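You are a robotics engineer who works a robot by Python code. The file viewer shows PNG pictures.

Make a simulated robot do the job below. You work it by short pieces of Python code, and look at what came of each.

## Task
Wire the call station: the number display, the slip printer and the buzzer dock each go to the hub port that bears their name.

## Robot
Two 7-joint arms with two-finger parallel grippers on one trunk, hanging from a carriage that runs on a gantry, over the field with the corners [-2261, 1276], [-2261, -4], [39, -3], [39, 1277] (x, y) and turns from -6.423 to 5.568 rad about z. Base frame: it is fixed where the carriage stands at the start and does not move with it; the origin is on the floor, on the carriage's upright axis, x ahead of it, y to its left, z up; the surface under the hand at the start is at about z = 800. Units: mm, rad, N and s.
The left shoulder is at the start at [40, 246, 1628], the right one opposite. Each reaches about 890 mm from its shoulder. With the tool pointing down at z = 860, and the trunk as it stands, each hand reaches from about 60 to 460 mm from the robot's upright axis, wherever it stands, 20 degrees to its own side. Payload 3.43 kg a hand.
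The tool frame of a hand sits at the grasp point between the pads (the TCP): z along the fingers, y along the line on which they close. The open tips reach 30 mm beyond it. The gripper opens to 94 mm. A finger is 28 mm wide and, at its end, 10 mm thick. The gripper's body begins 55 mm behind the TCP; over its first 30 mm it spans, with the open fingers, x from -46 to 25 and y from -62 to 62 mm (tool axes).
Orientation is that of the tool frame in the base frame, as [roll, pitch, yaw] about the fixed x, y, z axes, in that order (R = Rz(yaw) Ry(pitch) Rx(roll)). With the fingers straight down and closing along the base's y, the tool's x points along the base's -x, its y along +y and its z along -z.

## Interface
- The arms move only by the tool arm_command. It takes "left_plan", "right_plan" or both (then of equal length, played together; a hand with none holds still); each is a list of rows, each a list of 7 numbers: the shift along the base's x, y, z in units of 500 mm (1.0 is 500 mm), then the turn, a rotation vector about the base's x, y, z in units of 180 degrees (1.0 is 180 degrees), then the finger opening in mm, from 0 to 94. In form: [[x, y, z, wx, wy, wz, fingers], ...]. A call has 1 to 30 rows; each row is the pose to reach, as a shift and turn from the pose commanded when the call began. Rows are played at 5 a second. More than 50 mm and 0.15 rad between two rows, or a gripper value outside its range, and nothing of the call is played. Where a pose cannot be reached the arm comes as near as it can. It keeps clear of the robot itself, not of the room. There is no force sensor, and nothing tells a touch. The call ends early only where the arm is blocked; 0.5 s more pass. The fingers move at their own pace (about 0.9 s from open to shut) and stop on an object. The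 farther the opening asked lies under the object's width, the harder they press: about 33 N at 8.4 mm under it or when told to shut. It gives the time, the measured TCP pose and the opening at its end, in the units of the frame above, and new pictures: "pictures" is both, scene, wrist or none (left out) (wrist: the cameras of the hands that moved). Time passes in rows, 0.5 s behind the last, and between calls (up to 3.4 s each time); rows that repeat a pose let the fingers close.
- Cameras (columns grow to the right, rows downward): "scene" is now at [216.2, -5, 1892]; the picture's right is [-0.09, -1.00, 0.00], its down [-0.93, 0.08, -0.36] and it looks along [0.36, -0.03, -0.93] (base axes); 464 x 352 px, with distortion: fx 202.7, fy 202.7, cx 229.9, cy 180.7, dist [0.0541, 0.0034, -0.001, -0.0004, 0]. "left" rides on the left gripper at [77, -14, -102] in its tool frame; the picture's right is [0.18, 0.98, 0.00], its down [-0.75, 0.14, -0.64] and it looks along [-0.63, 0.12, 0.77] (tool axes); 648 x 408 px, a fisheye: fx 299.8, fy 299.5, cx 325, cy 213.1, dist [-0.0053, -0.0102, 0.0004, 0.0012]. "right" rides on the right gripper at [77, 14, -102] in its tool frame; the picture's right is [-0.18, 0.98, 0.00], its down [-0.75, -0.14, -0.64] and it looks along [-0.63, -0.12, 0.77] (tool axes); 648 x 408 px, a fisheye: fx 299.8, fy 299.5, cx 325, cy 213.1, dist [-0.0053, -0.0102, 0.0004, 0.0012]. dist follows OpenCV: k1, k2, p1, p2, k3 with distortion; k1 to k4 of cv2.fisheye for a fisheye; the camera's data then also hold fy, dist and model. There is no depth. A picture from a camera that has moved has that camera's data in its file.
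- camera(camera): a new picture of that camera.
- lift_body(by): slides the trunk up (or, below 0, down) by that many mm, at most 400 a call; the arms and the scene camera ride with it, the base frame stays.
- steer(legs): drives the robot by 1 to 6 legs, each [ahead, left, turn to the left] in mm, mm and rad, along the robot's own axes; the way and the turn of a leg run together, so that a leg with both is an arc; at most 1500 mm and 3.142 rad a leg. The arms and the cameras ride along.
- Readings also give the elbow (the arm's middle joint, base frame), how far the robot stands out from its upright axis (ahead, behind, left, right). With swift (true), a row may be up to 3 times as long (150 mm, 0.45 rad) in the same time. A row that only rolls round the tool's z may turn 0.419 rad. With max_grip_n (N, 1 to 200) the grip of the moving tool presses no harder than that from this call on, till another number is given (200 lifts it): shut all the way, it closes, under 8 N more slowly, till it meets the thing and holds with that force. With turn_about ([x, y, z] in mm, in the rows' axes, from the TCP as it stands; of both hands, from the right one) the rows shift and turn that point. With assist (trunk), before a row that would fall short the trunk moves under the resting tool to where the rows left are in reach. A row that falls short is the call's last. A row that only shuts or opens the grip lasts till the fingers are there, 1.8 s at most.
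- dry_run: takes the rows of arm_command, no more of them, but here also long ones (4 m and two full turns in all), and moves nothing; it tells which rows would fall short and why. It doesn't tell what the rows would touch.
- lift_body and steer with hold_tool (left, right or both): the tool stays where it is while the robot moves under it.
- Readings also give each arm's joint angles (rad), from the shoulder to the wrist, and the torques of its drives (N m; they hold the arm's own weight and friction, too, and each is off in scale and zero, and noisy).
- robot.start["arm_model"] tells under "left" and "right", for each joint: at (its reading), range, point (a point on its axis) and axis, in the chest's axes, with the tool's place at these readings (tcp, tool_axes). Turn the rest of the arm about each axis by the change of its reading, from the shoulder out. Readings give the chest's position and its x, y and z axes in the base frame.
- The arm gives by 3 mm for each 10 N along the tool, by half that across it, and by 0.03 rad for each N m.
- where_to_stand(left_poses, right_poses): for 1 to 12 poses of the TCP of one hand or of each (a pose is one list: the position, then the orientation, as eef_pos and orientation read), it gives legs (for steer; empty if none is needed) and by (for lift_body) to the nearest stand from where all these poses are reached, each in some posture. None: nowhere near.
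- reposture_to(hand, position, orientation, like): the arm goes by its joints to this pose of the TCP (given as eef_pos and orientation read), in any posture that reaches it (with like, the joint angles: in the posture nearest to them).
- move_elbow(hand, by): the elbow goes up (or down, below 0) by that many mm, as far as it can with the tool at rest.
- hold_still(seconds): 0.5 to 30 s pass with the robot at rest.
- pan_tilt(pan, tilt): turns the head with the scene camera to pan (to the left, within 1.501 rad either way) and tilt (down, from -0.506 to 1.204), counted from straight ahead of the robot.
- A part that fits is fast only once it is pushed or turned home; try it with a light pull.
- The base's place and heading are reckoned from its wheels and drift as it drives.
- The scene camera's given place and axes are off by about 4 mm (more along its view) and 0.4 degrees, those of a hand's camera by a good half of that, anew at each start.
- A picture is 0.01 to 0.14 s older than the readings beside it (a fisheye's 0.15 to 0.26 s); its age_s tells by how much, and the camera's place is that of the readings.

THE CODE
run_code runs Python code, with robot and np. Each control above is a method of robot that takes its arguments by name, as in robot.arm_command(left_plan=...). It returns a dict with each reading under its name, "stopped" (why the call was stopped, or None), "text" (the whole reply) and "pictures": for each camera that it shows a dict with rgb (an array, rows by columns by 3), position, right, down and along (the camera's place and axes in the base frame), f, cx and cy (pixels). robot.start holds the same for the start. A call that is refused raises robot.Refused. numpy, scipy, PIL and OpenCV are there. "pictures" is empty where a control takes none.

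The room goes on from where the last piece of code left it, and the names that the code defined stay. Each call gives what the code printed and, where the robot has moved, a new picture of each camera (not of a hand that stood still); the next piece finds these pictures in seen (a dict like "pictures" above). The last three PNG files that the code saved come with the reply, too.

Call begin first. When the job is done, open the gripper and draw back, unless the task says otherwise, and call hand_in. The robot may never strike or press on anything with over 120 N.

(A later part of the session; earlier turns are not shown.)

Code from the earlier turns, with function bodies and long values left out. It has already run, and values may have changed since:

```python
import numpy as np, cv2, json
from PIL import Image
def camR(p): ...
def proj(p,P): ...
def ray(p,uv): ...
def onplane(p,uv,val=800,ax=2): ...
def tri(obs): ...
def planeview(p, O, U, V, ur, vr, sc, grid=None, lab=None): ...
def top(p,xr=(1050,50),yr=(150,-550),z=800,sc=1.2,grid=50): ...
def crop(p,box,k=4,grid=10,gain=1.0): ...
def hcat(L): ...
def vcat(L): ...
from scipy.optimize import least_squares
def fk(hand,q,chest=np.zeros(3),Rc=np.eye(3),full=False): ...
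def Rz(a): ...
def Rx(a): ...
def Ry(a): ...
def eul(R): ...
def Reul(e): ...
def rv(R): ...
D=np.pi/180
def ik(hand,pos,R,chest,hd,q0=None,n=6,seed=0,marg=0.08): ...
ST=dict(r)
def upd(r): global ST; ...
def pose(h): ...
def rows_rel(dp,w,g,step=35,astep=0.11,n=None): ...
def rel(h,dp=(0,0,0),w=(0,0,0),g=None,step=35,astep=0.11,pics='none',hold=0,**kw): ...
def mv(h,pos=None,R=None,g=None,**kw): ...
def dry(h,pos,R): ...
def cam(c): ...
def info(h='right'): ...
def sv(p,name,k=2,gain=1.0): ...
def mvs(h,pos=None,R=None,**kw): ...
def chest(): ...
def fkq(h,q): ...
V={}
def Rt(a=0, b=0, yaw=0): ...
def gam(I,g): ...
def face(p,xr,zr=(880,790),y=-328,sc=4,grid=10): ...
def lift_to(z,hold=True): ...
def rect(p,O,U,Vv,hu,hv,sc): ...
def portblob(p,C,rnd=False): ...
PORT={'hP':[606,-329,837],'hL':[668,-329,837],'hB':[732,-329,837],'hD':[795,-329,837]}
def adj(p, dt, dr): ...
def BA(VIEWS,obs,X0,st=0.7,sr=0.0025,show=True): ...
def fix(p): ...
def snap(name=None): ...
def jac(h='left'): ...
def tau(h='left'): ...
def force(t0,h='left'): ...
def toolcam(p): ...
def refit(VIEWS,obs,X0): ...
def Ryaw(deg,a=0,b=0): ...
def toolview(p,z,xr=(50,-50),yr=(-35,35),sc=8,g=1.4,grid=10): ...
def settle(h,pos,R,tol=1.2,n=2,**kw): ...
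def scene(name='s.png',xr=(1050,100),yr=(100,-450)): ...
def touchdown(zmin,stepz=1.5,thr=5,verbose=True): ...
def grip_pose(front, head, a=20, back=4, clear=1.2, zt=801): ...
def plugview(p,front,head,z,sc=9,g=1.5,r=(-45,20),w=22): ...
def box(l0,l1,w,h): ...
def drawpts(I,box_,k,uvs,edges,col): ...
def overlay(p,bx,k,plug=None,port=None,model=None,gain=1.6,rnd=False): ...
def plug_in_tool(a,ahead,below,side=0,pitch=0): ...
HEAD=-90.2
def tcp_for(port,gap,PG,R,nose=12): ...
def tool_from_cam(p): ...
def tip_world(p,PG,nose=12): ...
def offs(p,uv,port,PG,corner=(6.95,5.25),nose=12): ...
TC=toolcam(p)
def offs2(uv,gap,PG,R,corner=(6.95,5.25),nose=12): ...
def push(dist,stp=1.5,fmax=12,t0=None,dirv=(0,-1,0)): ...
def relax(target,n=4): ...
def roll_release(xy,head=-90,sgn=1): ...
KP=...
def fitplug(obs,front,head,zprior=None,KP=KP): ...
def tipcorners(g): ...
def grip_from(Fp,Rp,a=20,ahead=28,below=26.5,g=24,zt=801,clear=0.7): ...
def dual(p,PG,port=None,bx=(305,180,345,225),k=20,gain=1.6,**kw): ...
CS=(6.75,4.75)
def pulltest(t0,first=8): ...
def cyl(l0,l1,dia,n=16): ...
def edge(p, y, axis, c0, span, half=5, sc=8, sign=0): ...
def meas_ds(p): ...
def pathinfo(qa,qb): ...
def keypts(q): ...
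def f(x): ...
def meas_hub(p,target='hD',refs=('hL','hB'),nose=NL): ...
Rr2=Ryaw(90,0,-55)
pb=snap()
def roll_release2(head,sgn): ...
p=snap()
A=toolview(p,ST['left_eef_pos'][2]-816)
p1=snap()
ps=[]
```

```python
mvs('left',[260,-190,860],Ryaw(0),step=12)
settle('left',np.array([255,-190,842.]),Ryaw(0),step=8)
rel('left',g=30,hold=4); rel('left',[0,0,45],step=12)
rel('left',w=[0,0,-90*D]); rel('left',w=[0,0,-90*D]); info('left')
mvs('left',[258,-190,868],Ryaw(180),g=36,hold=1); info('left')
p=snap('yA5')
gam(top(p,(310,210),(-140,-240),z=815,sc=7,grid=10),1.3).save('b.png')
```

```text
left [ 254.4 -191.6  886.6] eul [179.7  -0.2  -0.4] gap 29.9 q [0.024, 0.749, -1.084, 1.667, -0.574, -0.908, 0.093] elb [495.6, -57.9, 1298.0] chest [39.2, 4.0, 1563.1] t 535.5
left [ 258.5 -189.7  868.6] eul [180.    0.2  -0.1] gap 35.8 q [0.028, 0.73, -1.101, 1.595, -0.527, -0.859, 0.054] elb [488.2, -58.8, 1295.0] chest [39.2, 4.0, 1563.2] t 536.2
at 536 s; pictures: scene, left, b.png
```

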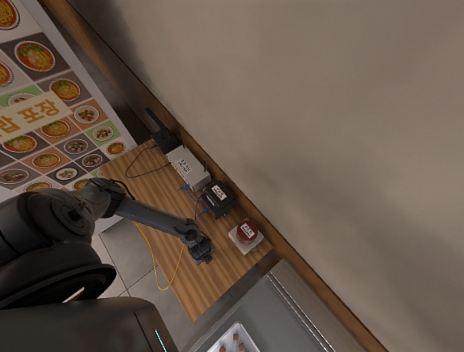

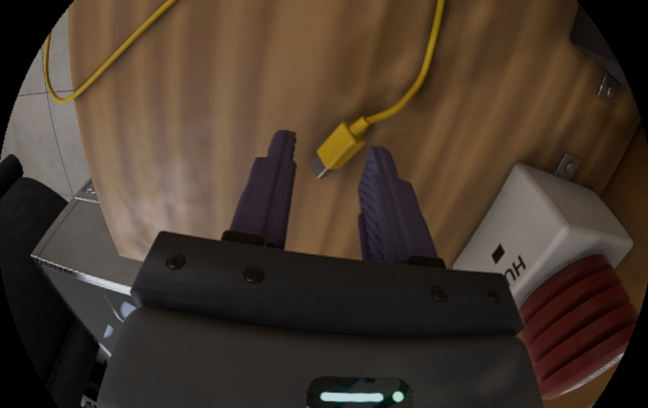

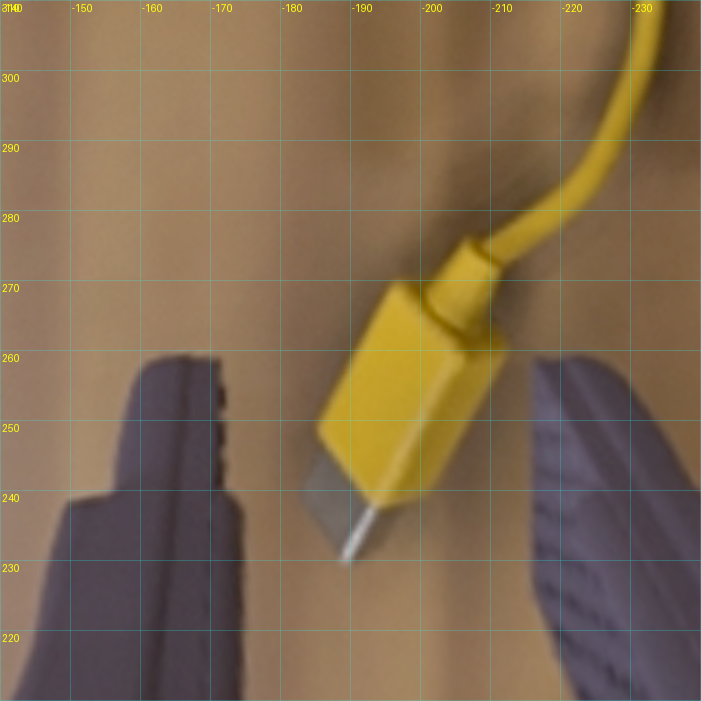

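```python
mvs('left',[268,-200,862],Ryaw(152,20),g=44,hold=1); info('left'); snap('yA6')
print(dry('left',[255,-185,865],Ryaw(152,10,25)))
mvs('left',[258,-185,862],Ryaw(152,10,25),hold=1); info('left'); snap('yA7')
hcat([crop(V[k],(295,100,375,190),8,10,1.2) for k in ('yA5','yA6','yA7')]).save('a.png')
```

```text
left [ 266.1 -200.1  861.7] eul [-179.7   20.1  -27.6] gap 43.8 q [0.169, 0.77, -1.143, 1.421, -0.747, -0.34, -0.349] elb [498.0, -96.3, 1306.7] chest [39.2, 4.0, 1563.2] t 538.1
every row is in reach
left [ 260.1 -184.3  863.8] eul [154.9   8.7 -32.4] gap 43.8 q [-0.068, 0.862, -1.246, 1.571, 0.047, -0.314, -0.73] elb [523.6, -30.8, 1319.8] chest [39.2, 4.1, 1562.6] t 539.7
at 540 s; pictures: scene, left, a.png
```

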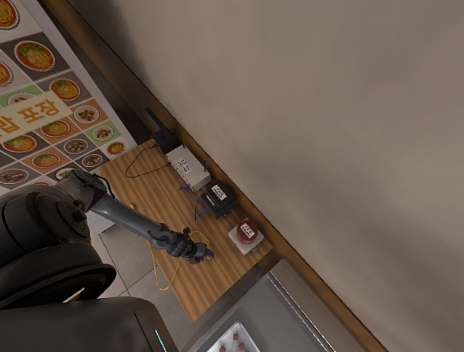

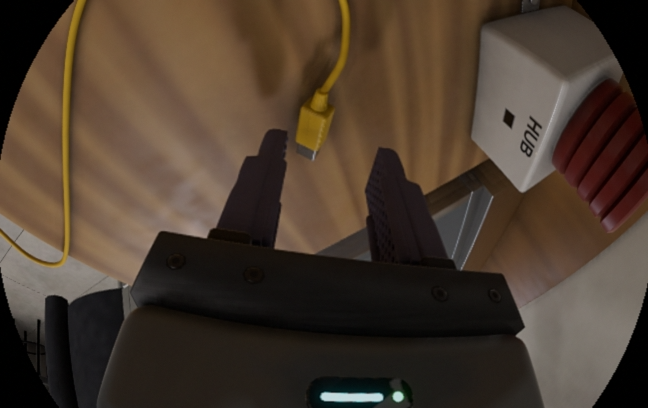

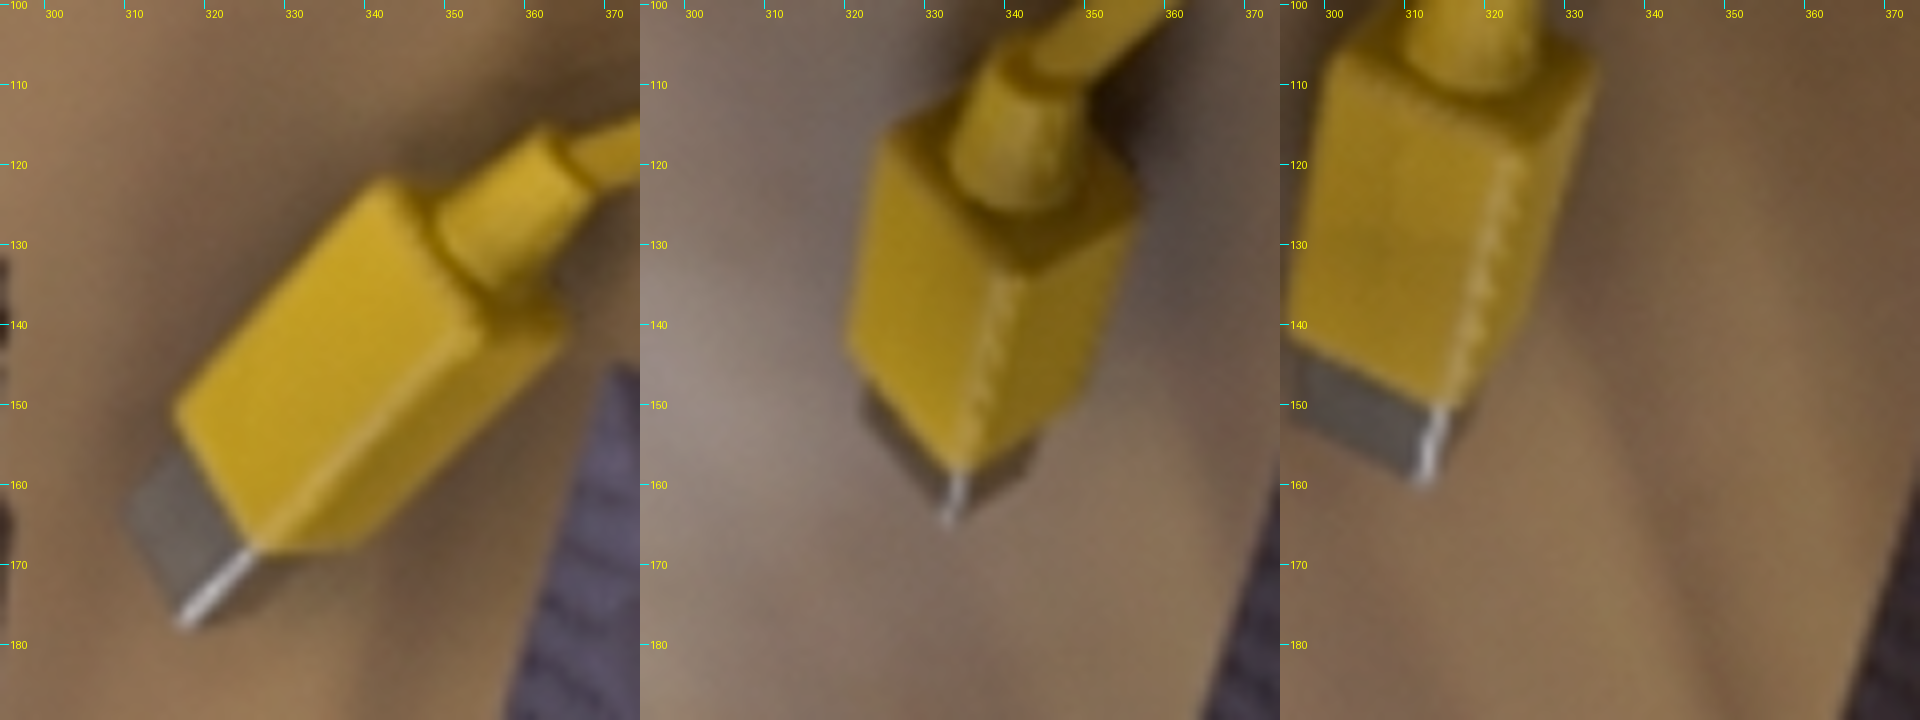

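```python
o5={'RL':(342,121.5),'RR':(355,141.5),'FL':(316,151),'FR':(327,169),'BRR':(366,140.5),'NL':(309.8,163.5),'NR':(317.3,178.3)}
o6={'RL':(324,116),'RR':(342,134.5),'FL':(320,143),'FR':(334.5,159),'BRR':(357.5,125),'NL':(322,152.5),'NR':(333,165.5)}
o7={'RL':(301.5,106),'RR':(325,118),'FL':(295,141.5),'FR':(316,151),'BRR':(334.5,107.5),'NR':(312.5,161)}
def fitplug(obs,front,head,zprior=None,KP=KP,r0=0,p0=0):
    def f(x):
        R=Reul(x[3:6]); r=[]
        for i,(p,d) in enumerate(obs):
            q=dict(p); q['position']=p['position']+x[6+3*i:9+3*i]
            for k,uv in d.items(): r+=list((proj(q,x[:3]+R@np.array(KP[k]))-uv)/0.6)
        r+=list(x[6:]/0.9)
        low=(np.vstack([box(-27,0,13.2,11.2),box(0,11,11.6,7.6)])@R.T+x[:3])[:,2].min()
        if zprior: r.append((low-zprior)/0.7)
        return np.array(r)
    r=least_squares(f,np.r_[front,807,r0*D,p0*D,head*D,np.zeros(3*len(obs))]); x=r.x
    print('front',x[:3],'roll,pitch,head',x[3:6]/D,'chi2',2*r.cost,'n',len(r.fun),x[6:])
    return x[:3],Reul(x[3:6])
ob=[(V['yA5'],o5),(V['yA6'],o6),(V['yA7'],o7)]
fitplug(ob,(244,-190),152,r0=30)
Fp,Rp=fitplug(ob,(244,-190),152,801,r0=30)
for g in (24,20):
    P,R,bl=grip_from(Fp,Rp,g=g); print(P,bl,R[:,2],eul(R)/D)
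```

```text
front [ 241.567 -192.497  809.638] roll,pitch,head [ 47.364  10.308 155.102] chi2 35.59571514973562 n 49 [ 0.374  0.977 -0.67  -0.05   0.45   0.166 -0.324 -1.428  0.504]
front [ 241.592 -192.499  809.68 ] roll,pitch,head [ 47.367  10.317 155.107] chi2 35.598236840512534 n 50 [ 0.38   0.972 -0.662 -0.054  0.46   0.179 -0.327 -1.431  0.517]
raised 4.629798872776291
[ 273.258 -180.065  836.982] 31.12979887277629 [-0.493 -0.533 -0.687] [133.522   3.418 -39.493]
raised 3.182170263634589
[ 272.824 -181.626  835.535] 29.68217026363459 [-0.493 -0.533 -0.687] [133.522   3.418 -39.493]
at 540 s; pictures: none, as the robot has not moved
```

```python
Rp2=Reul(np.array([44,10.3,155.1])*D)
P,R,bl=grip_from(Fp,Rp2,g=21,clear=0.5); print(P,bl)
print(dry('left',P,R))
mvs('left',P-R[:,2]*30,R,g=21,astep=0.08); 
settle('left',P-R[:,2]*14,R,step=6); info('left')
p=snap('yA8')
def plug_in_cam(p,Fp,Rp):
    t,Rt_=tool_from_cam(p); return Rt_.T@(Fp-t),Rt_.T@Rp
pg=plug_in_cam(p,Fp,Rp); print(pg[0])
dual(p,pg,bx=(290,110,370,200),k=10,gain=1.2).save('a.png')
```

```text
raised 2.756693622166722
[ 271.924 -183.301  836.198] 29.256693622166722
every row is in reach
mv err [-1.79   2.117  1.665] [ 0.005  0.    -0.003]
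left [ 278.9 -174.   846.2] eul [136.9   4.5 -38.4] gap 20.8 q [-0.161, 0.801, -1.276, 1.339, 0.367, 0.106, -0.904] elb [508.0, -6.0, 1308.7] chest [39.2, 4.1, 1562.6] t 543.0
[-15.61    0.529  53.072]
at 543 s; pictures: scene, left, a.png
```

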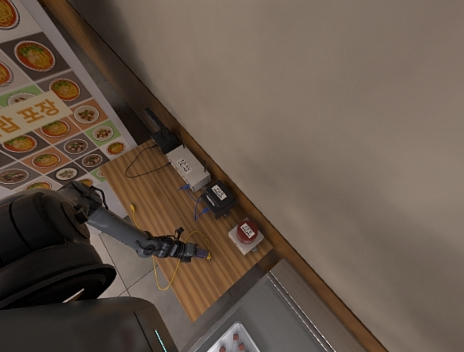

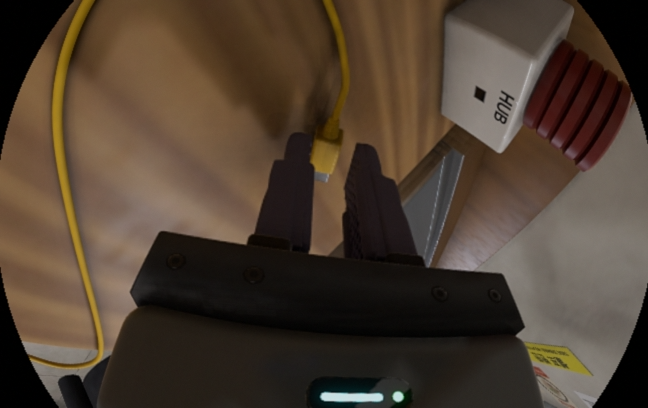

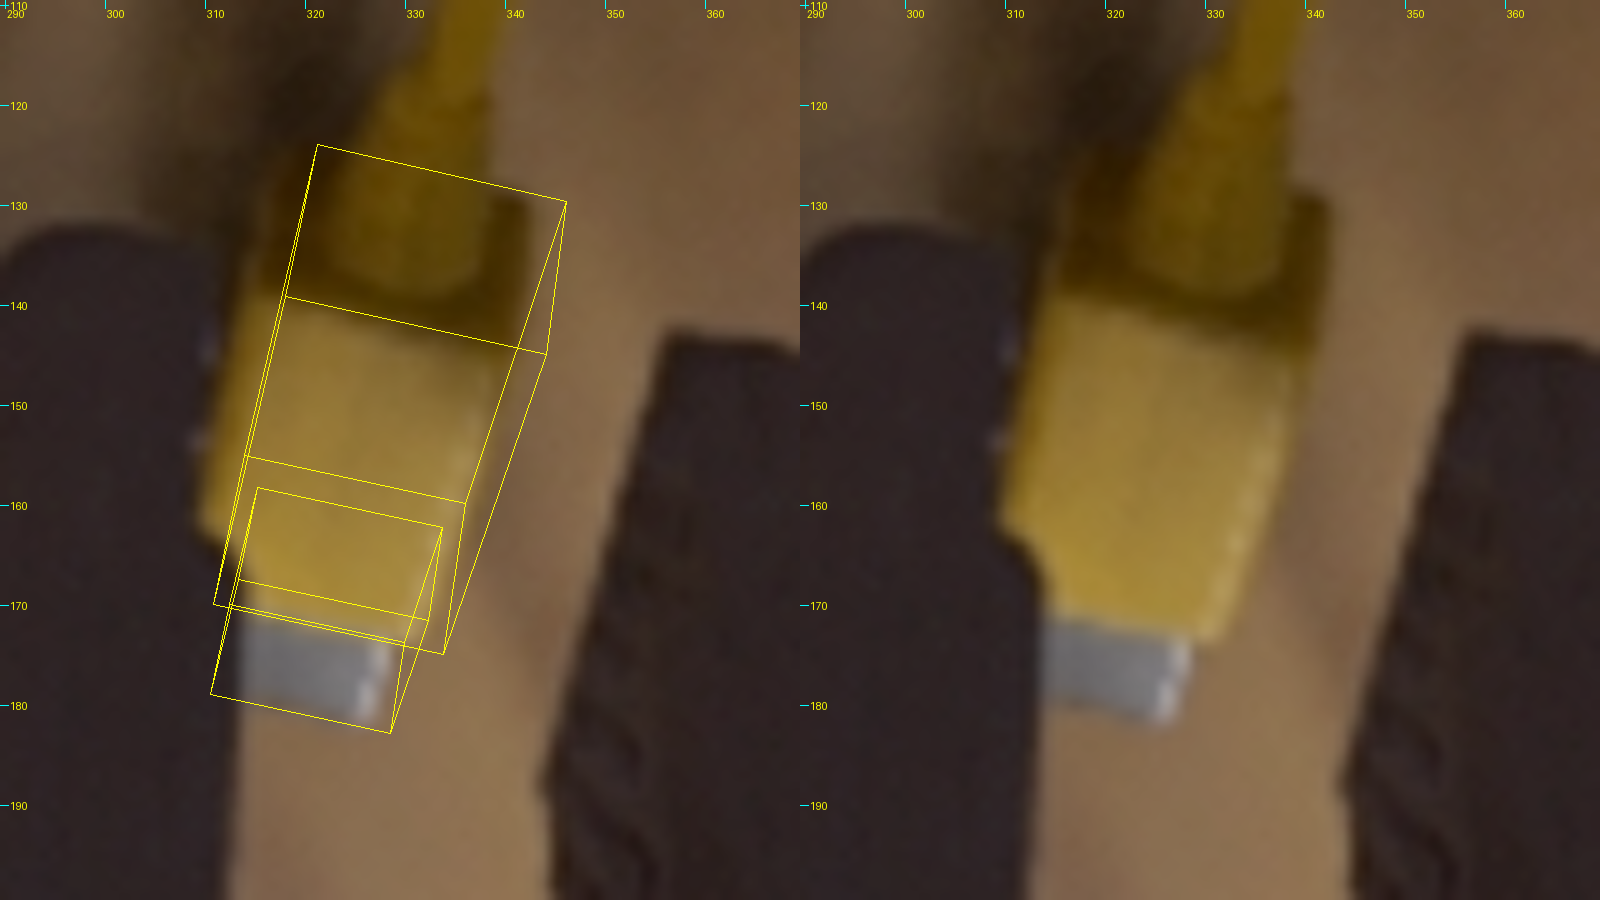

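```python
rel('left',R[:,2]*8-R[:,1]*0.6,step=4,hold=1); info('left')
t0,dd=push(7.5,stp=1.25,fmax=3.5,dirv=R[:,2])
p1=snap()
rel('left',g=0,hold=5); info('left')
p2=snap()
rel('left',[0,0,39],step=10); info('left')
p3=snap('yA9')
PG=plug_in_tool(20,28,28.5,-0.3)
hcat([overlay(q,(290,115,370,215),8,PG if i<2 else None,gain=1.3) for i,q in enumerate((p1,p2,p3))]).save('a.png')
```

```text
left [ 275.9 -177.8  840. ] eul [136.9   4.5 -38.4] gap 20.8 q [-0.15, 0.777, -1.276, 1.306, 0.358, 0.115, -0.904] elb [503.0, -8.2, 1303.3] chest [39.1, 4.0, 1562.6] t 544.0
1.2 [275.3, -178.3, 840.2] moved 0.4 [0. 0. 0.]
2.5 [274.0, -179.7, 839.1] moved 2.5 [0.4 1.5 2.3]
3.8 [274.7, -181.2, 837.2] moved 4.3 [0.  0.7 0.8]
5.0 [271.8, -180.0, 836.4] moved 5.6 [-0.4  0.6 -0.8]
6.2 [272.0, -180.1, 836.2] moved 5.7 [ 0.4 -0.6 -1.1]
7.5 [272.0, -180.0, 836.0] moved 5.8 [-1.  -1.3 -5.1]
left [ 273.1 -182.7  835.7] eul [136.7   4.5 -38.4] gap 13.7 q [-0.141, 0.756, -1.272, 1.278, 0.354, 0.127, -0.904] elb [494.9, -10.6, 1296.1] chest [39.3, 4.0, 1562.6] t 548.8
left [ 272.1 -181.6  873.9] eul [136.9   4.5 -38.4] gap 13.7 q [-0.168, 0.866, -1.267, 1.477, 0.363, 0.033, -0.92] elb [521.9, -6.2, 1321.6] chest [39.3, 4.0, 1562.6] t 549.9
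at 550 s; pictures: scene, left, a.png
```

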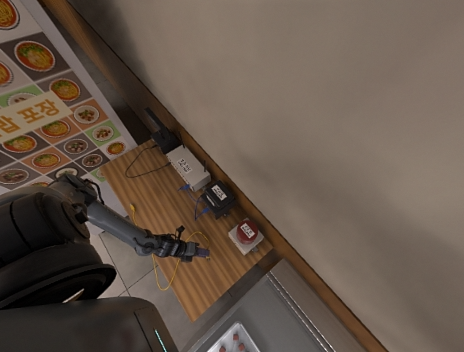

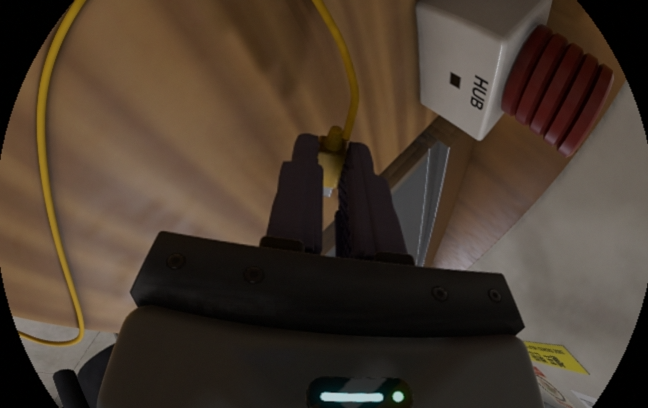

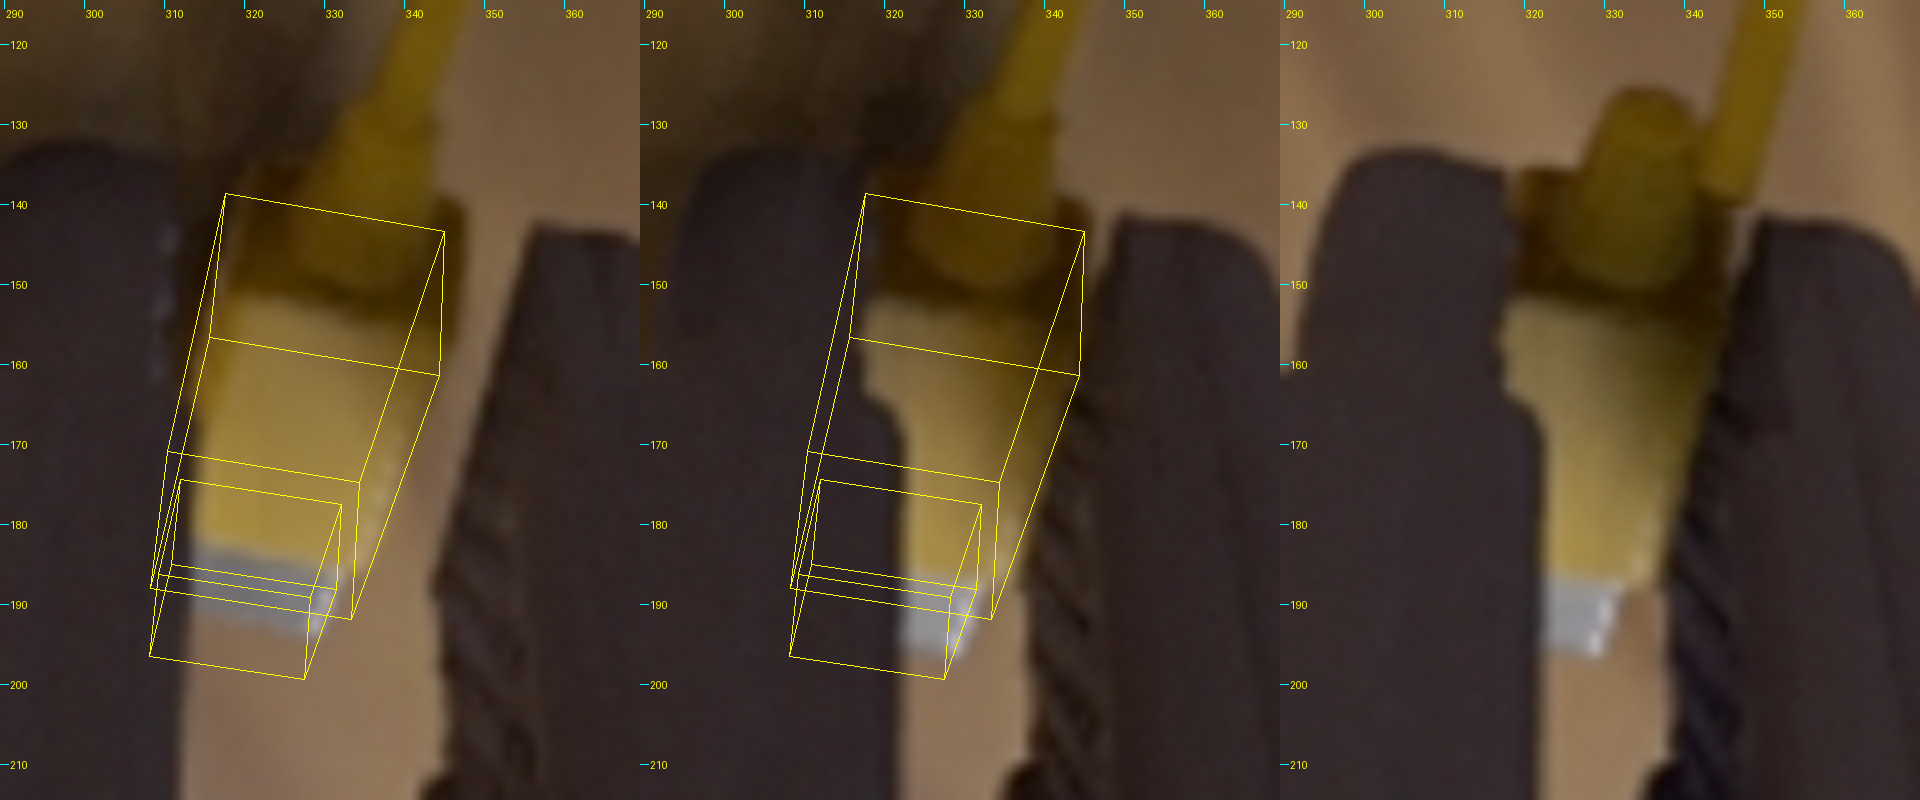

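```python
def fit_inhand(d,a=20,prior=(28,31,0),sd=1.0):
    def f(x):
        t,Rp_=plug_in_tool(a,x[0],x[1],x[2],x[3]); r=[]
        for k,uv in d.items():
            e=(proj(TC,t+Rp_@np.array(KP[k]))-uv)/0.5; r+=list(e)
        r+=[(x[0]-prior[0])/sd,(x[1]-prior[1])/sd,(x[2]-prior[2])/0.5,x[3]/5]
        return np.array(r)
    r=least_squares(f,[*prior,0]); print(r.x,2*r.cost); return r.x
# check on the first blue plug (known good), then this one
xA=fit_inhand({'RR':(343.7,166.3),'BRR':(343.5,150),'BRL':(317,145.5),'FR':(333,196),'NR':(326.8,203.7)},prior=(29.3,26.7,0))
xY=fit_inhand({'RR':(344.3,155.7),'BRR':(346,140),'BRL':(319.3,135.5),'FR':(336,188.3),'NR':(329.8,197)})
R=Ryaw(HEAD,20)
mvs('left',[260,-190,895],Ryaw(-150,20,15),astep=0.09); info('left')
mvs('left',[215,-215,885],R,astep=0.09,hold=1); info('left')
p=snap('dk0'); 
hcat([crop(p,(290,115,370,215),8,10,1.3),gam(face(p,(280,140),(890,790),y=-326,sc=7),1.3)]).save('a.png')
print(portblob(fix(V['d1']),[208.5,-326,839]), portblob(V['yA9'],[208.5,-326,839]),portblob(V['yA7'],[208.5,-326,839]),portblob(V['bB6'],[208.5,-326,839]))
```

```text
[30.409 26.696 -0.119 -0.125] 12.741579654490417
[28.447 30.772  0.414 -2.904] 20.116254240816914
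left [ 261.  -190.2  895.2] eul [164.1  19.1  24.5] gap 13.8 q [-0.314, 0.81, -0.979, 1.728, 0.194, -0.555, -0.028] elb [513.3, 20.7, 1315.3] chest [39.2, 4.0, 1562.8] t 553.0
left [ 213.7 -215.2  884.6] eul [179.9  19.9  90.1] gap 13.8 q [-0.433, 0.429, -0.709, 1.658, 0.34, -0.787, 0.543] elb [409.1, 73.7, 1267.6] chest [39.2, 4.0, 1562.8] t 555.9
(array([ 207.601, -326.   ,  839.458]), np.float64(13.2), np.float64(9.4), np.float64(121.96)) None (array([ 210.602, -326.   ,  840.084]), np.float64(13.2), np.float64(9.4), np.float64(118.88)) (array([ 208.842, -326.   ,  842.457]), np.float64(13.2), np.float64(9.4), np.float64(119.2))
at 556 s; pictures: scene, left, a.png
```

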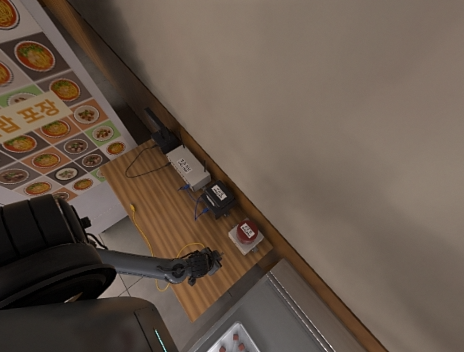

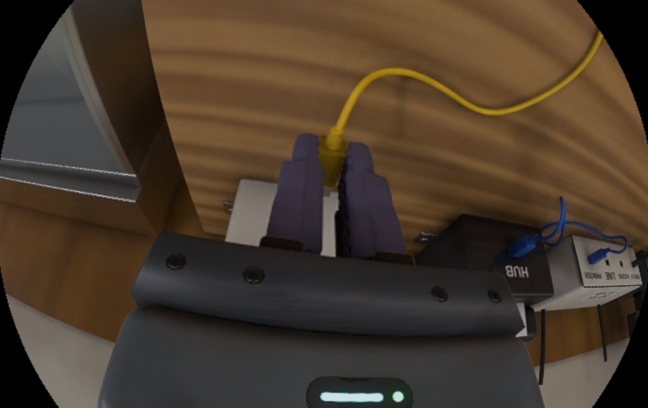

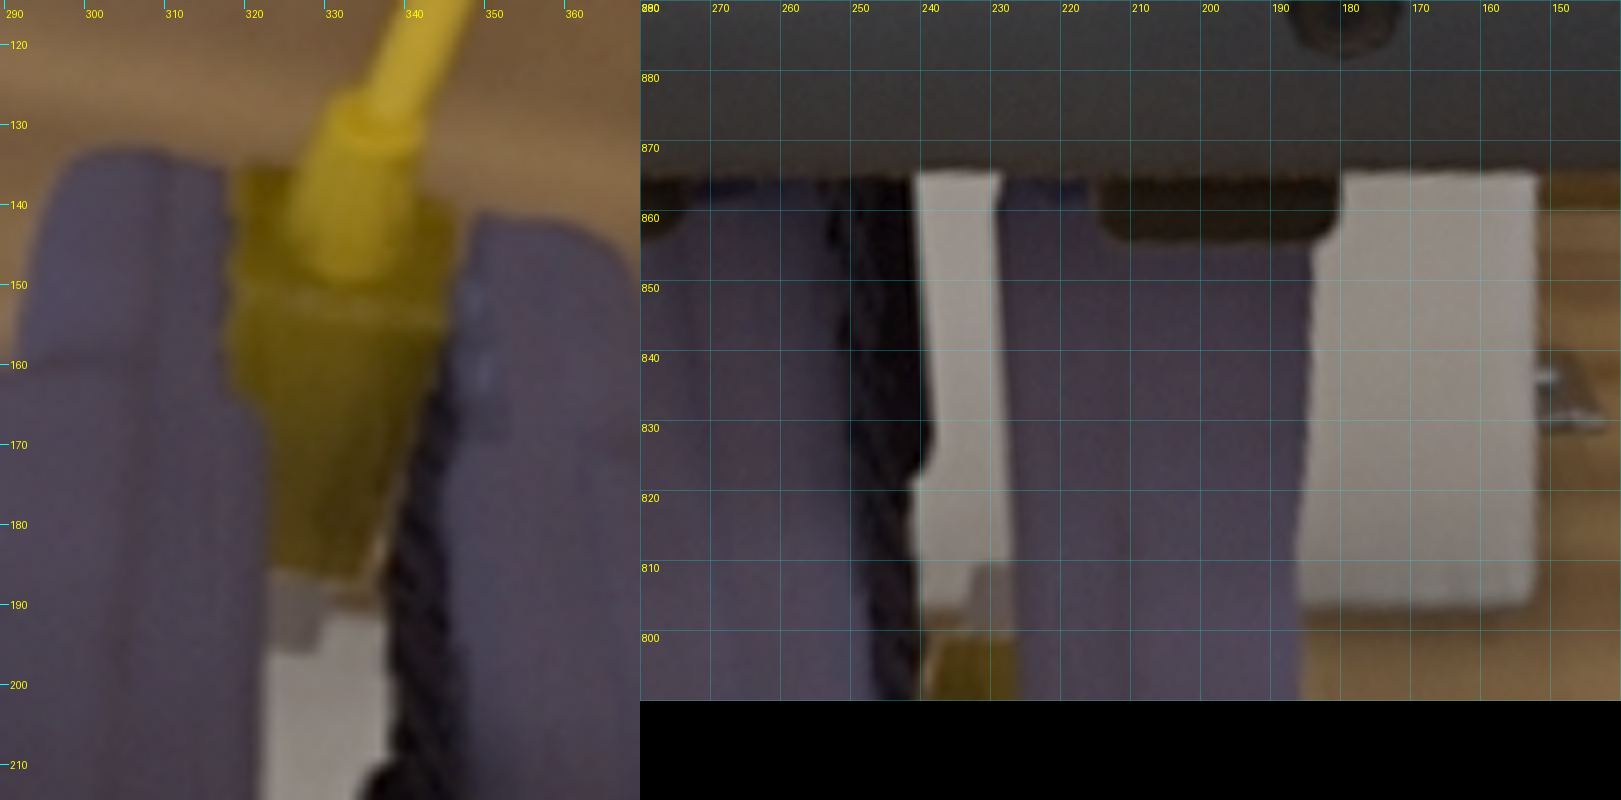

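```python
PG=plug_in_tool(20,27.4,30.8,0.0,-2.9); R=Ryaw(HEAD,17.1); print((R@PG[1])[:,0])
PORT['dk']=np.array([208.8,-325.8,839.7])
mvs('left',tcp_for(PORT['dk'],28,PG,R),R,step=15,hold=1)
settle('left',tcp_for(PORT['dk'],8,PG,R),R,step=6); info('left')
p=snap(); dual(p,PG,PORT['dk'],bx=(305,172,345,217),gain=1.2).save('a.png')
```

```text
[-0.003 -1.     0.   ]
left [ 208.1 -280.5  871.8] eul [-179.9   16.6   90.1] gap 13.8 q [-0.283, 0.342, -0.618, 1.527, 0.129, -0.871, 0.6] elb [382.6, 29.9, 1245.4] chest [39.4, 5.3, 1563.6] t 559.2
at 559 s; pictures: scene, left, a.png
```

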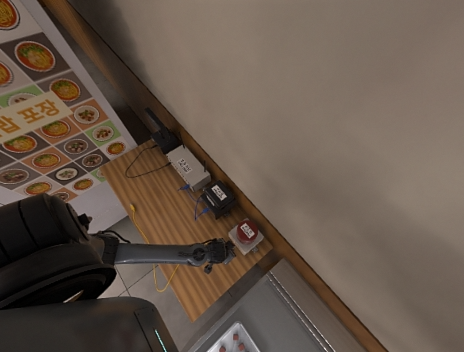

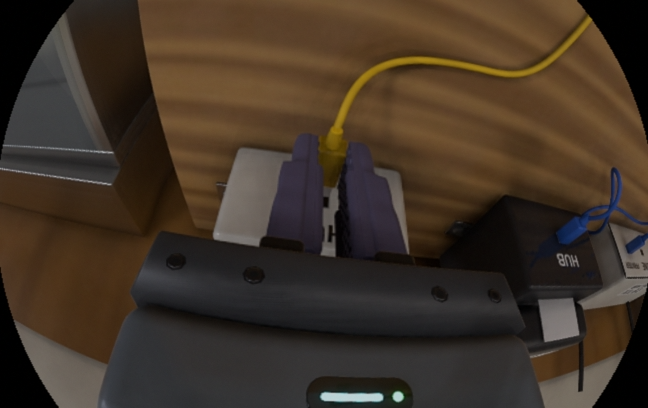

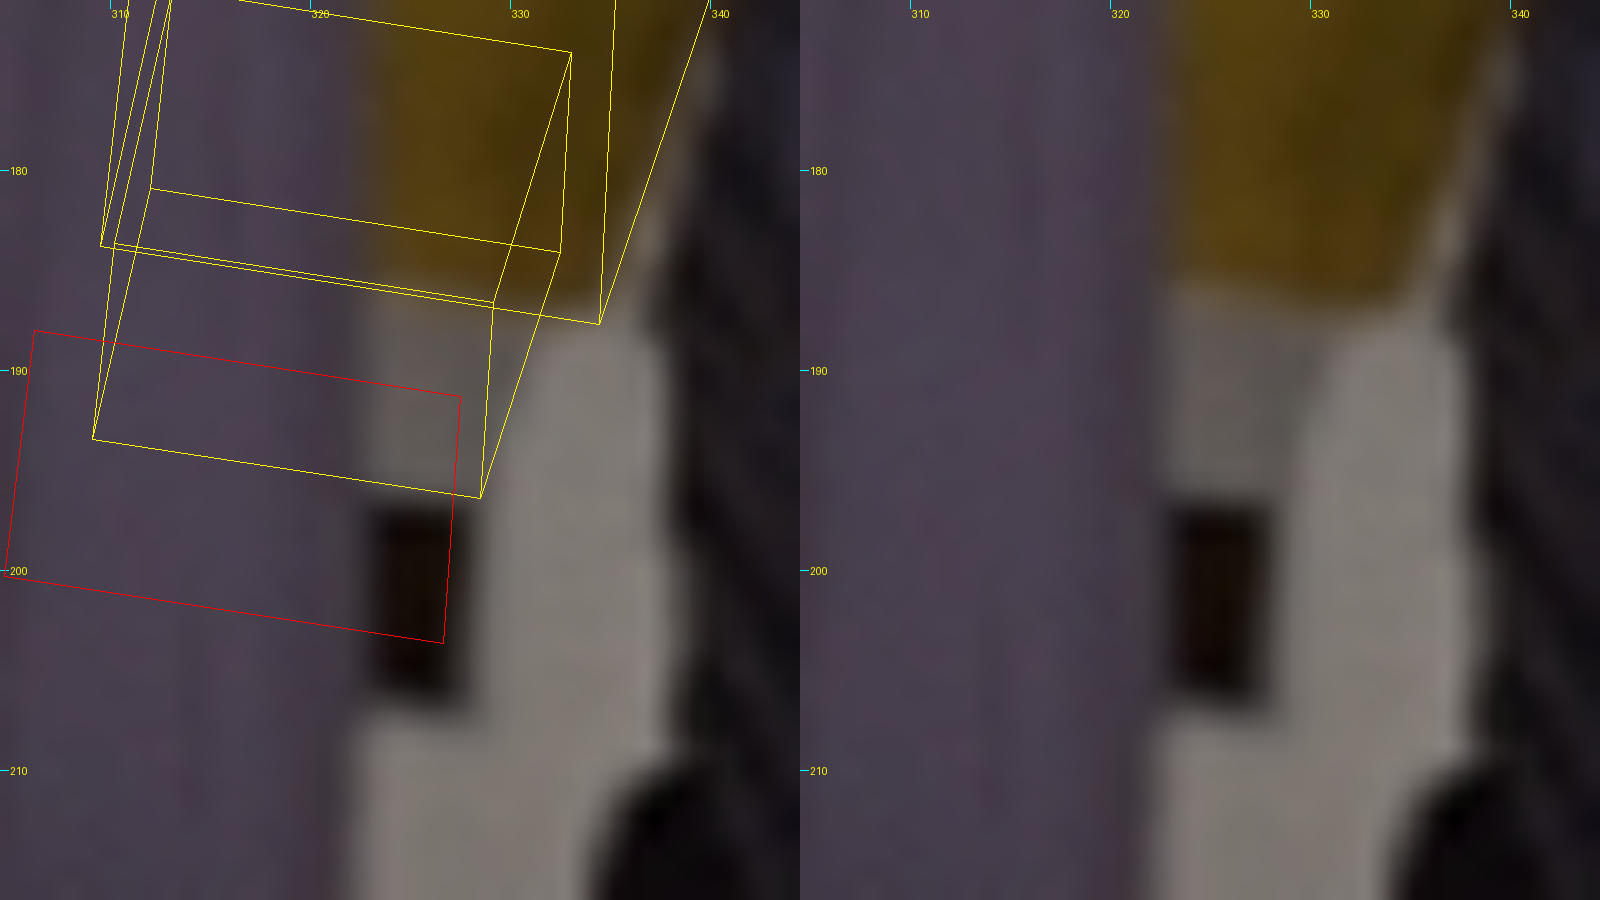

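```python
ob=[]
for k in ('d1','yA5','yA6','yA7','yA8','yA9','bB4','bB5','bB6','bA3','bA5'):
    q=fix(V[k]); b=portblob(q,[208.5,-326,840])
    if b is not None and 0<proj(q,b[0])[0]<648: ob.append((q,proj(q,b[0]))); print(k,b)
print(tri(ob))
for y in (-325.8,-328):
    print(y,'now',edge(p,y,0,150,(815,850),sign=1),edge(p,y,0,267,(812,825),sign=-1),edge(p,y,2,803,(155,180),sign=1),'d1',edge(fix(V['d1']),y,0,150,(806,815),sign=1),edge(fix(V['d1']),y,0,267,(812,825),sign=-1),edge(fix(V['d1']),y,2,803,(160,250),sign=1))
print(tip_world(p,PG))
```

```text
d1 (array([ 207.601, -326.   ,  839.452]), np.float64(13.2), np.float64(9.4), np.float64(122.12))
yA5 (array([ 211.591, -326.   ,  844.148]), np.float64(13.0), np.float64(9.2), np.float64(113.68))
yA6 (array([ 215.499, -326.   ,  843.422]), np.float64(13.0), np.float64(9.4), np.float64(116.52))
yA7 (array([ 210.591, -326.   ,  840.082]), np.float64(13.2), np.float64(9.4), np.float64(119.16))
yA8 (array([ 213.079, -326.   ,  839.787]), np.float64(13.0), np.float64(9.4), np.float64(119.6))
yA9 (array([ 210.434, -326.   ,  847.125]), np.float64(13.0), np.float64(9.4), np.float64(116.68))
bB5 (array([ 208.372, -326.   ,  839.083]), np.float64(13.2), np.float64(9.2), np.float64(119.96))
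bB6 (array([ 208.846, -326.   ,  842.453]), np.float64(13.2), np.float64(9.4), np.float64(119.72))
bA3 (array([ 207.799, -326.   ,  839.037]), np.float64(13.2), np.float64(9.4), np.float64(120.32))
bA5 (array([ 208.518, -326.   ,  842.163]), np.float64(13.2), np.float64(9.4), np.float64(118.68))
(array([ 206.938, -329.51 ,  839.561]), [array([-1.5,  2.1]), array([-2. ,  0.1]), array([-1.3,  1.7]), array([1.7, 1.4]), array([0.8, 2.6]), array([-5.6, -3.5]), array([-0.4,  2. ]), array([ 0.8, -0.7]), array([0.9, 2.2]), array([ 1.6, -0.5])])
-325.8 now 152.625 266.75 807.25 d1 148.625 265.625 803.25
-328 now 152.0 267.875 805.625 d1 148.125 266.5 801.75
[ 209.548 -318.881  840.292]
at 559 s; pictures: none, as the robot has not moved
```

```python
rel('left',[0,-4,-6],step=4,hold=1)
t0,dd=push(14,stp=1.0,fmax=3.5)
p=snap(); dual(p,PG,None,bx=(305,172,345,217),gain=1.2).save('a.png')
```

```text
1.0 [208.8, -285.8, 866.3] moved 2.9 [0. 0. 0.]
2.0 [210.4, -286.9, 867.5] moved 4.0 [-0.1 -0.7 -0.5]
3.0 [208.0, -286.6, 866.0] moved 3.7 [0.2 0.5 0.9]
4.0 [209.2, -288.4, 866.3] moved 5.5 [-0.   0.2  0.8]
5.0 [209.5, -288.7, 866.8] moved 5.8 [-0.3 -2.2 -1. ]
6.0 [209.5, -288.7, 866.8] moved 5.8 [ 0.9 -1.9  1.3]
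7.0 [209.4, -288.8, 866.7] moved 5.9 [-0.3 -3.1  0.5]
8.0 [209.4, -288.8, 866.7] moved 5.9 [-0.  -5.5 -0.9]
at 564 s; pictures: scene, left, a.png
```

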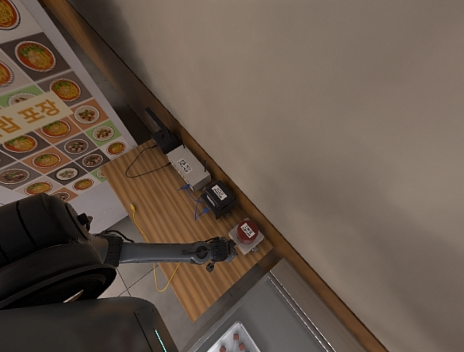

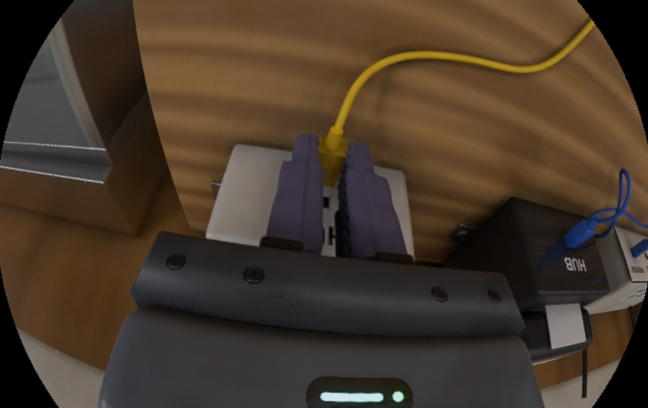

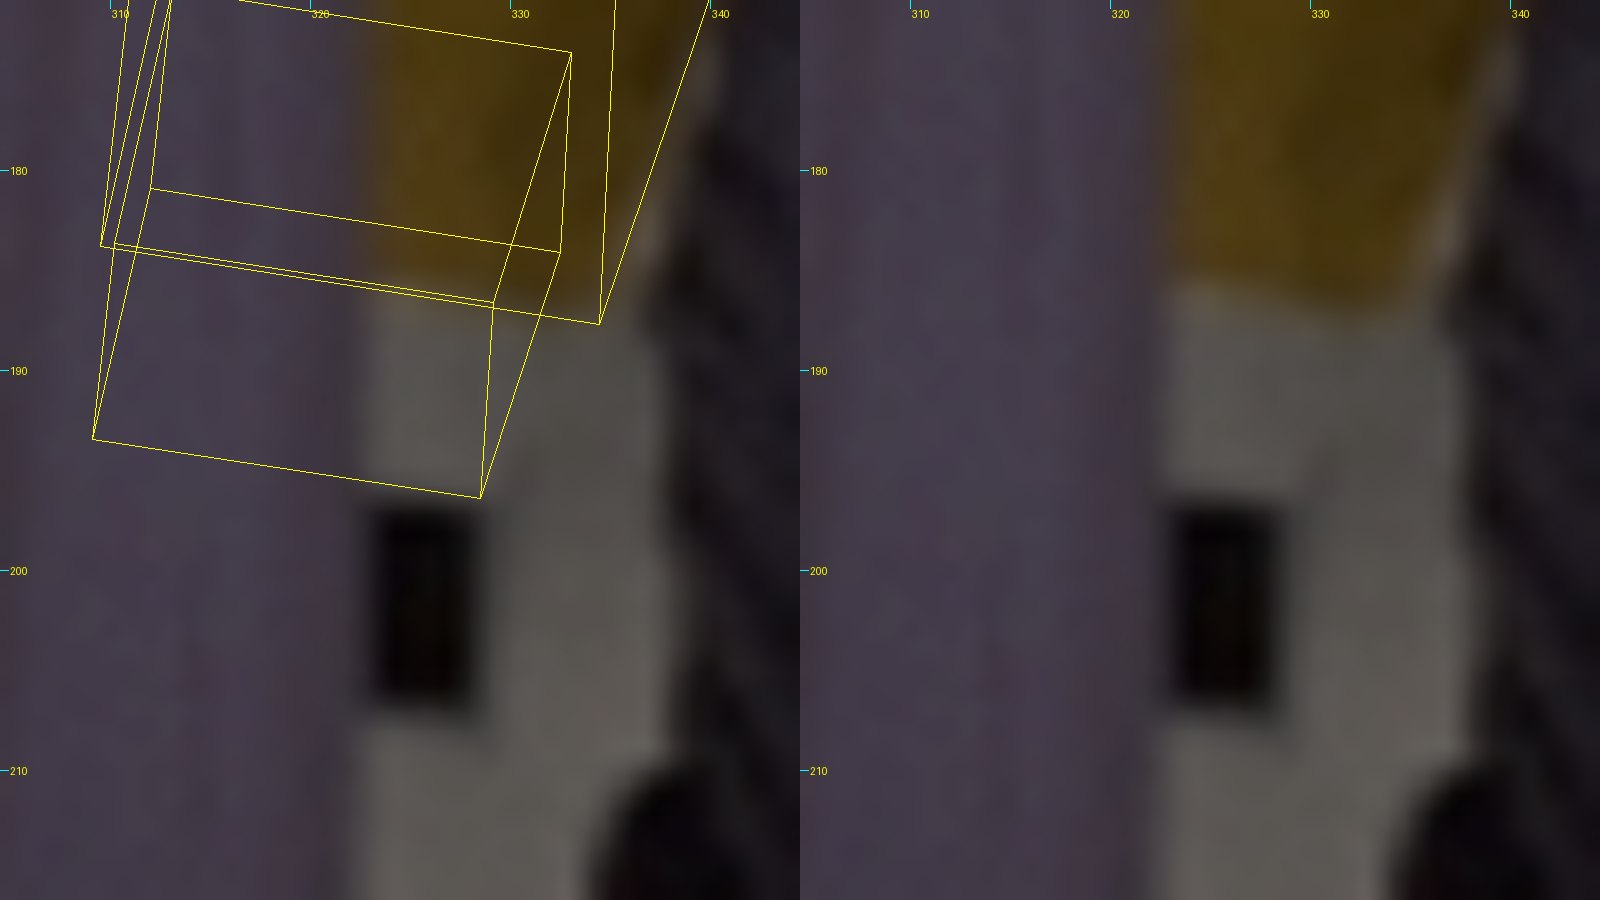

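```python
e=offs2((328.7,207.5),0,PG,R,CS); print(e)
rel('left',[0,6.5,0],hold=1)
rel('left',[e[0]-0.3,0,e[2]],step=3,hold=2); info('left')
p=snap(); dual(p,PG,None,bx=(305,172,345,217),gain=1.2).save('a.png')
```

```text
[-0.449  0.     6.788]
left [ 207.2 -284.4  872.7] eul [-179.9   16.6   90.3] gap 13.8 q [-0.274, 0.335, -0.614, 1.524, 0.126, -0.876, 0.595] elb [381.4, 26.0, 1243.4] chest [39.4, 5.4, 1563.6] t 565.9
at 566 s; pictures: scene, left, a.png
```

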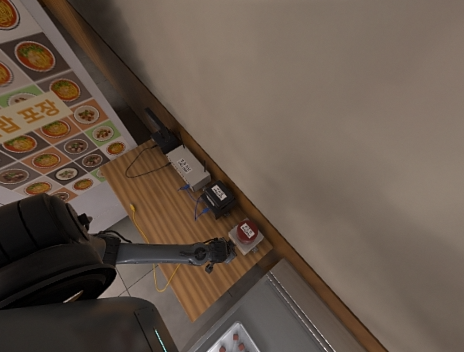

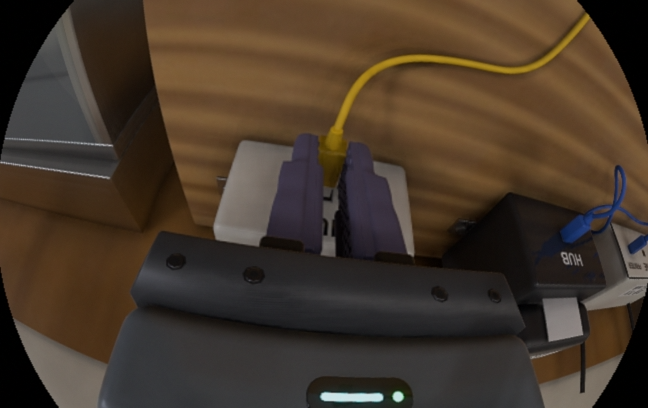

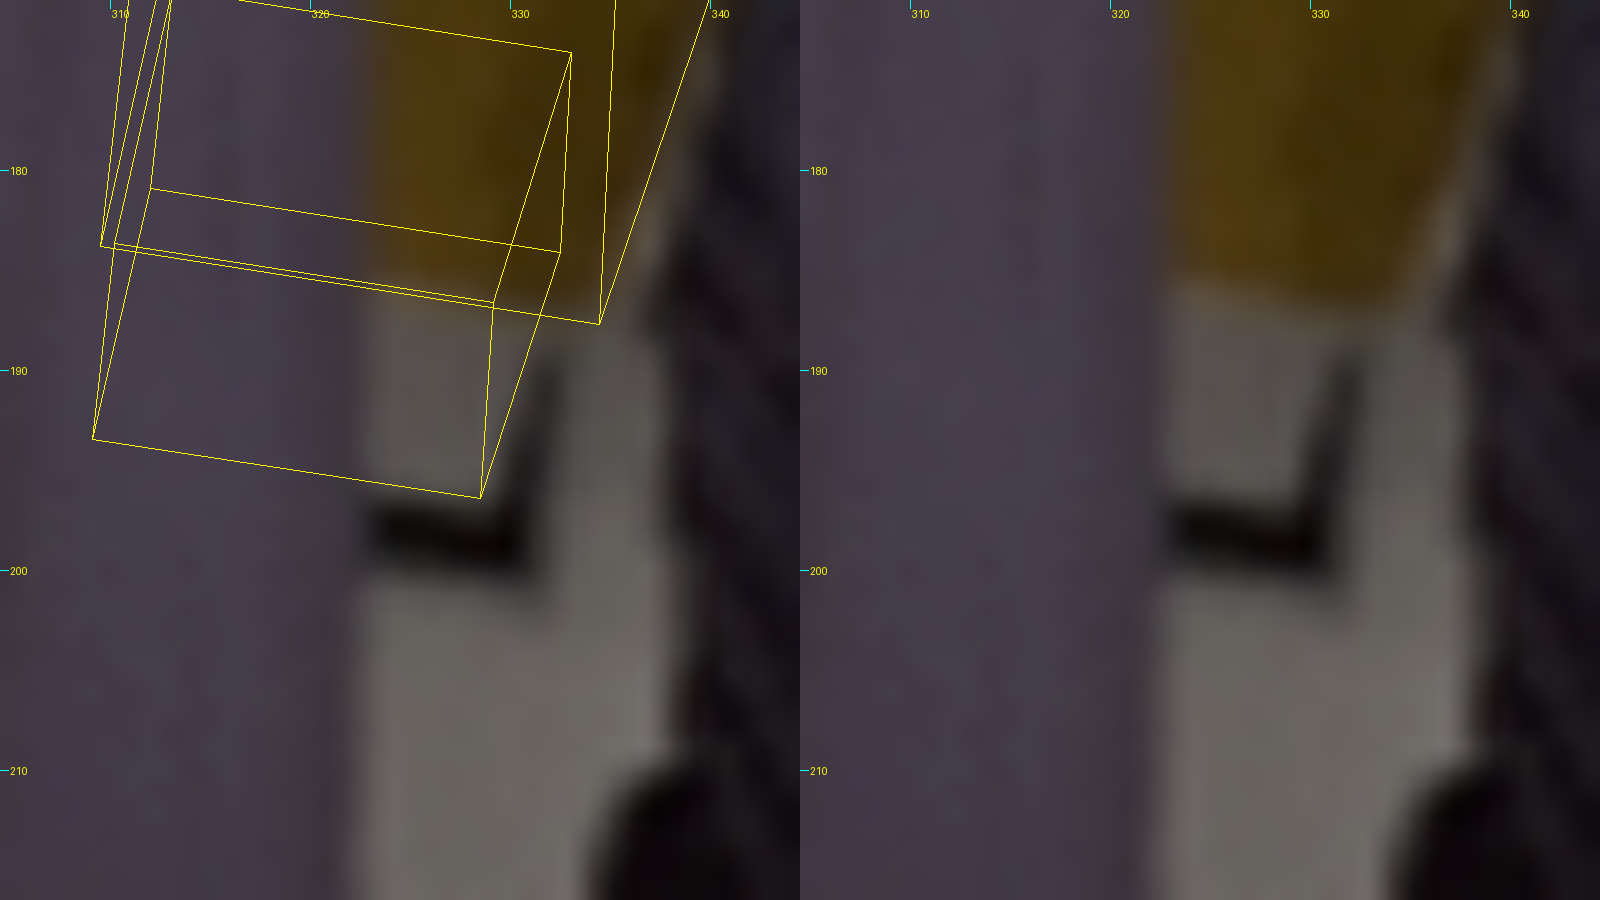

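```python
info('left')
print(offs2((331.1,200.8),3.7,PG,R,CS))
```

```text
left [ 207.2 -284.4  872.7] eul [-179.9   16.6   90.3] gap 13.8 q [-0.274, 0.335, -0.614, 1.524, 0.126, -0.876, 0.595] elb [381.4, 26.0, 1243.4] chest [39.4, 5.4, 1563.6] t 565.9
[ 1.314 -3.7   -0.831]
at 566 s; pictures: none, as the robot has not moved
```

```python
rel('left',[1.0,0,-0.5],hold=2)
p=snap('dk3')
info('left')
a=crop(p,(290,165,370,235),10,10,1.6)
b=crop(p,(200,100,460,300),3,20,1.2)
hcat([a,b]).save('a.png')
```

```text
left [ 208.6 -285.1  872.1] eul [-179.9   16.6   90.3] gap 13.8 q [-0.274, 0.337, -0.611, 1.52, 0.122, -0.873, 0.597] elb [381.4, 26.0, 1243.4] chest [39.4, 5.4, 1563.6] t 566.6
at 567 s; pictures: scene, a.png
```

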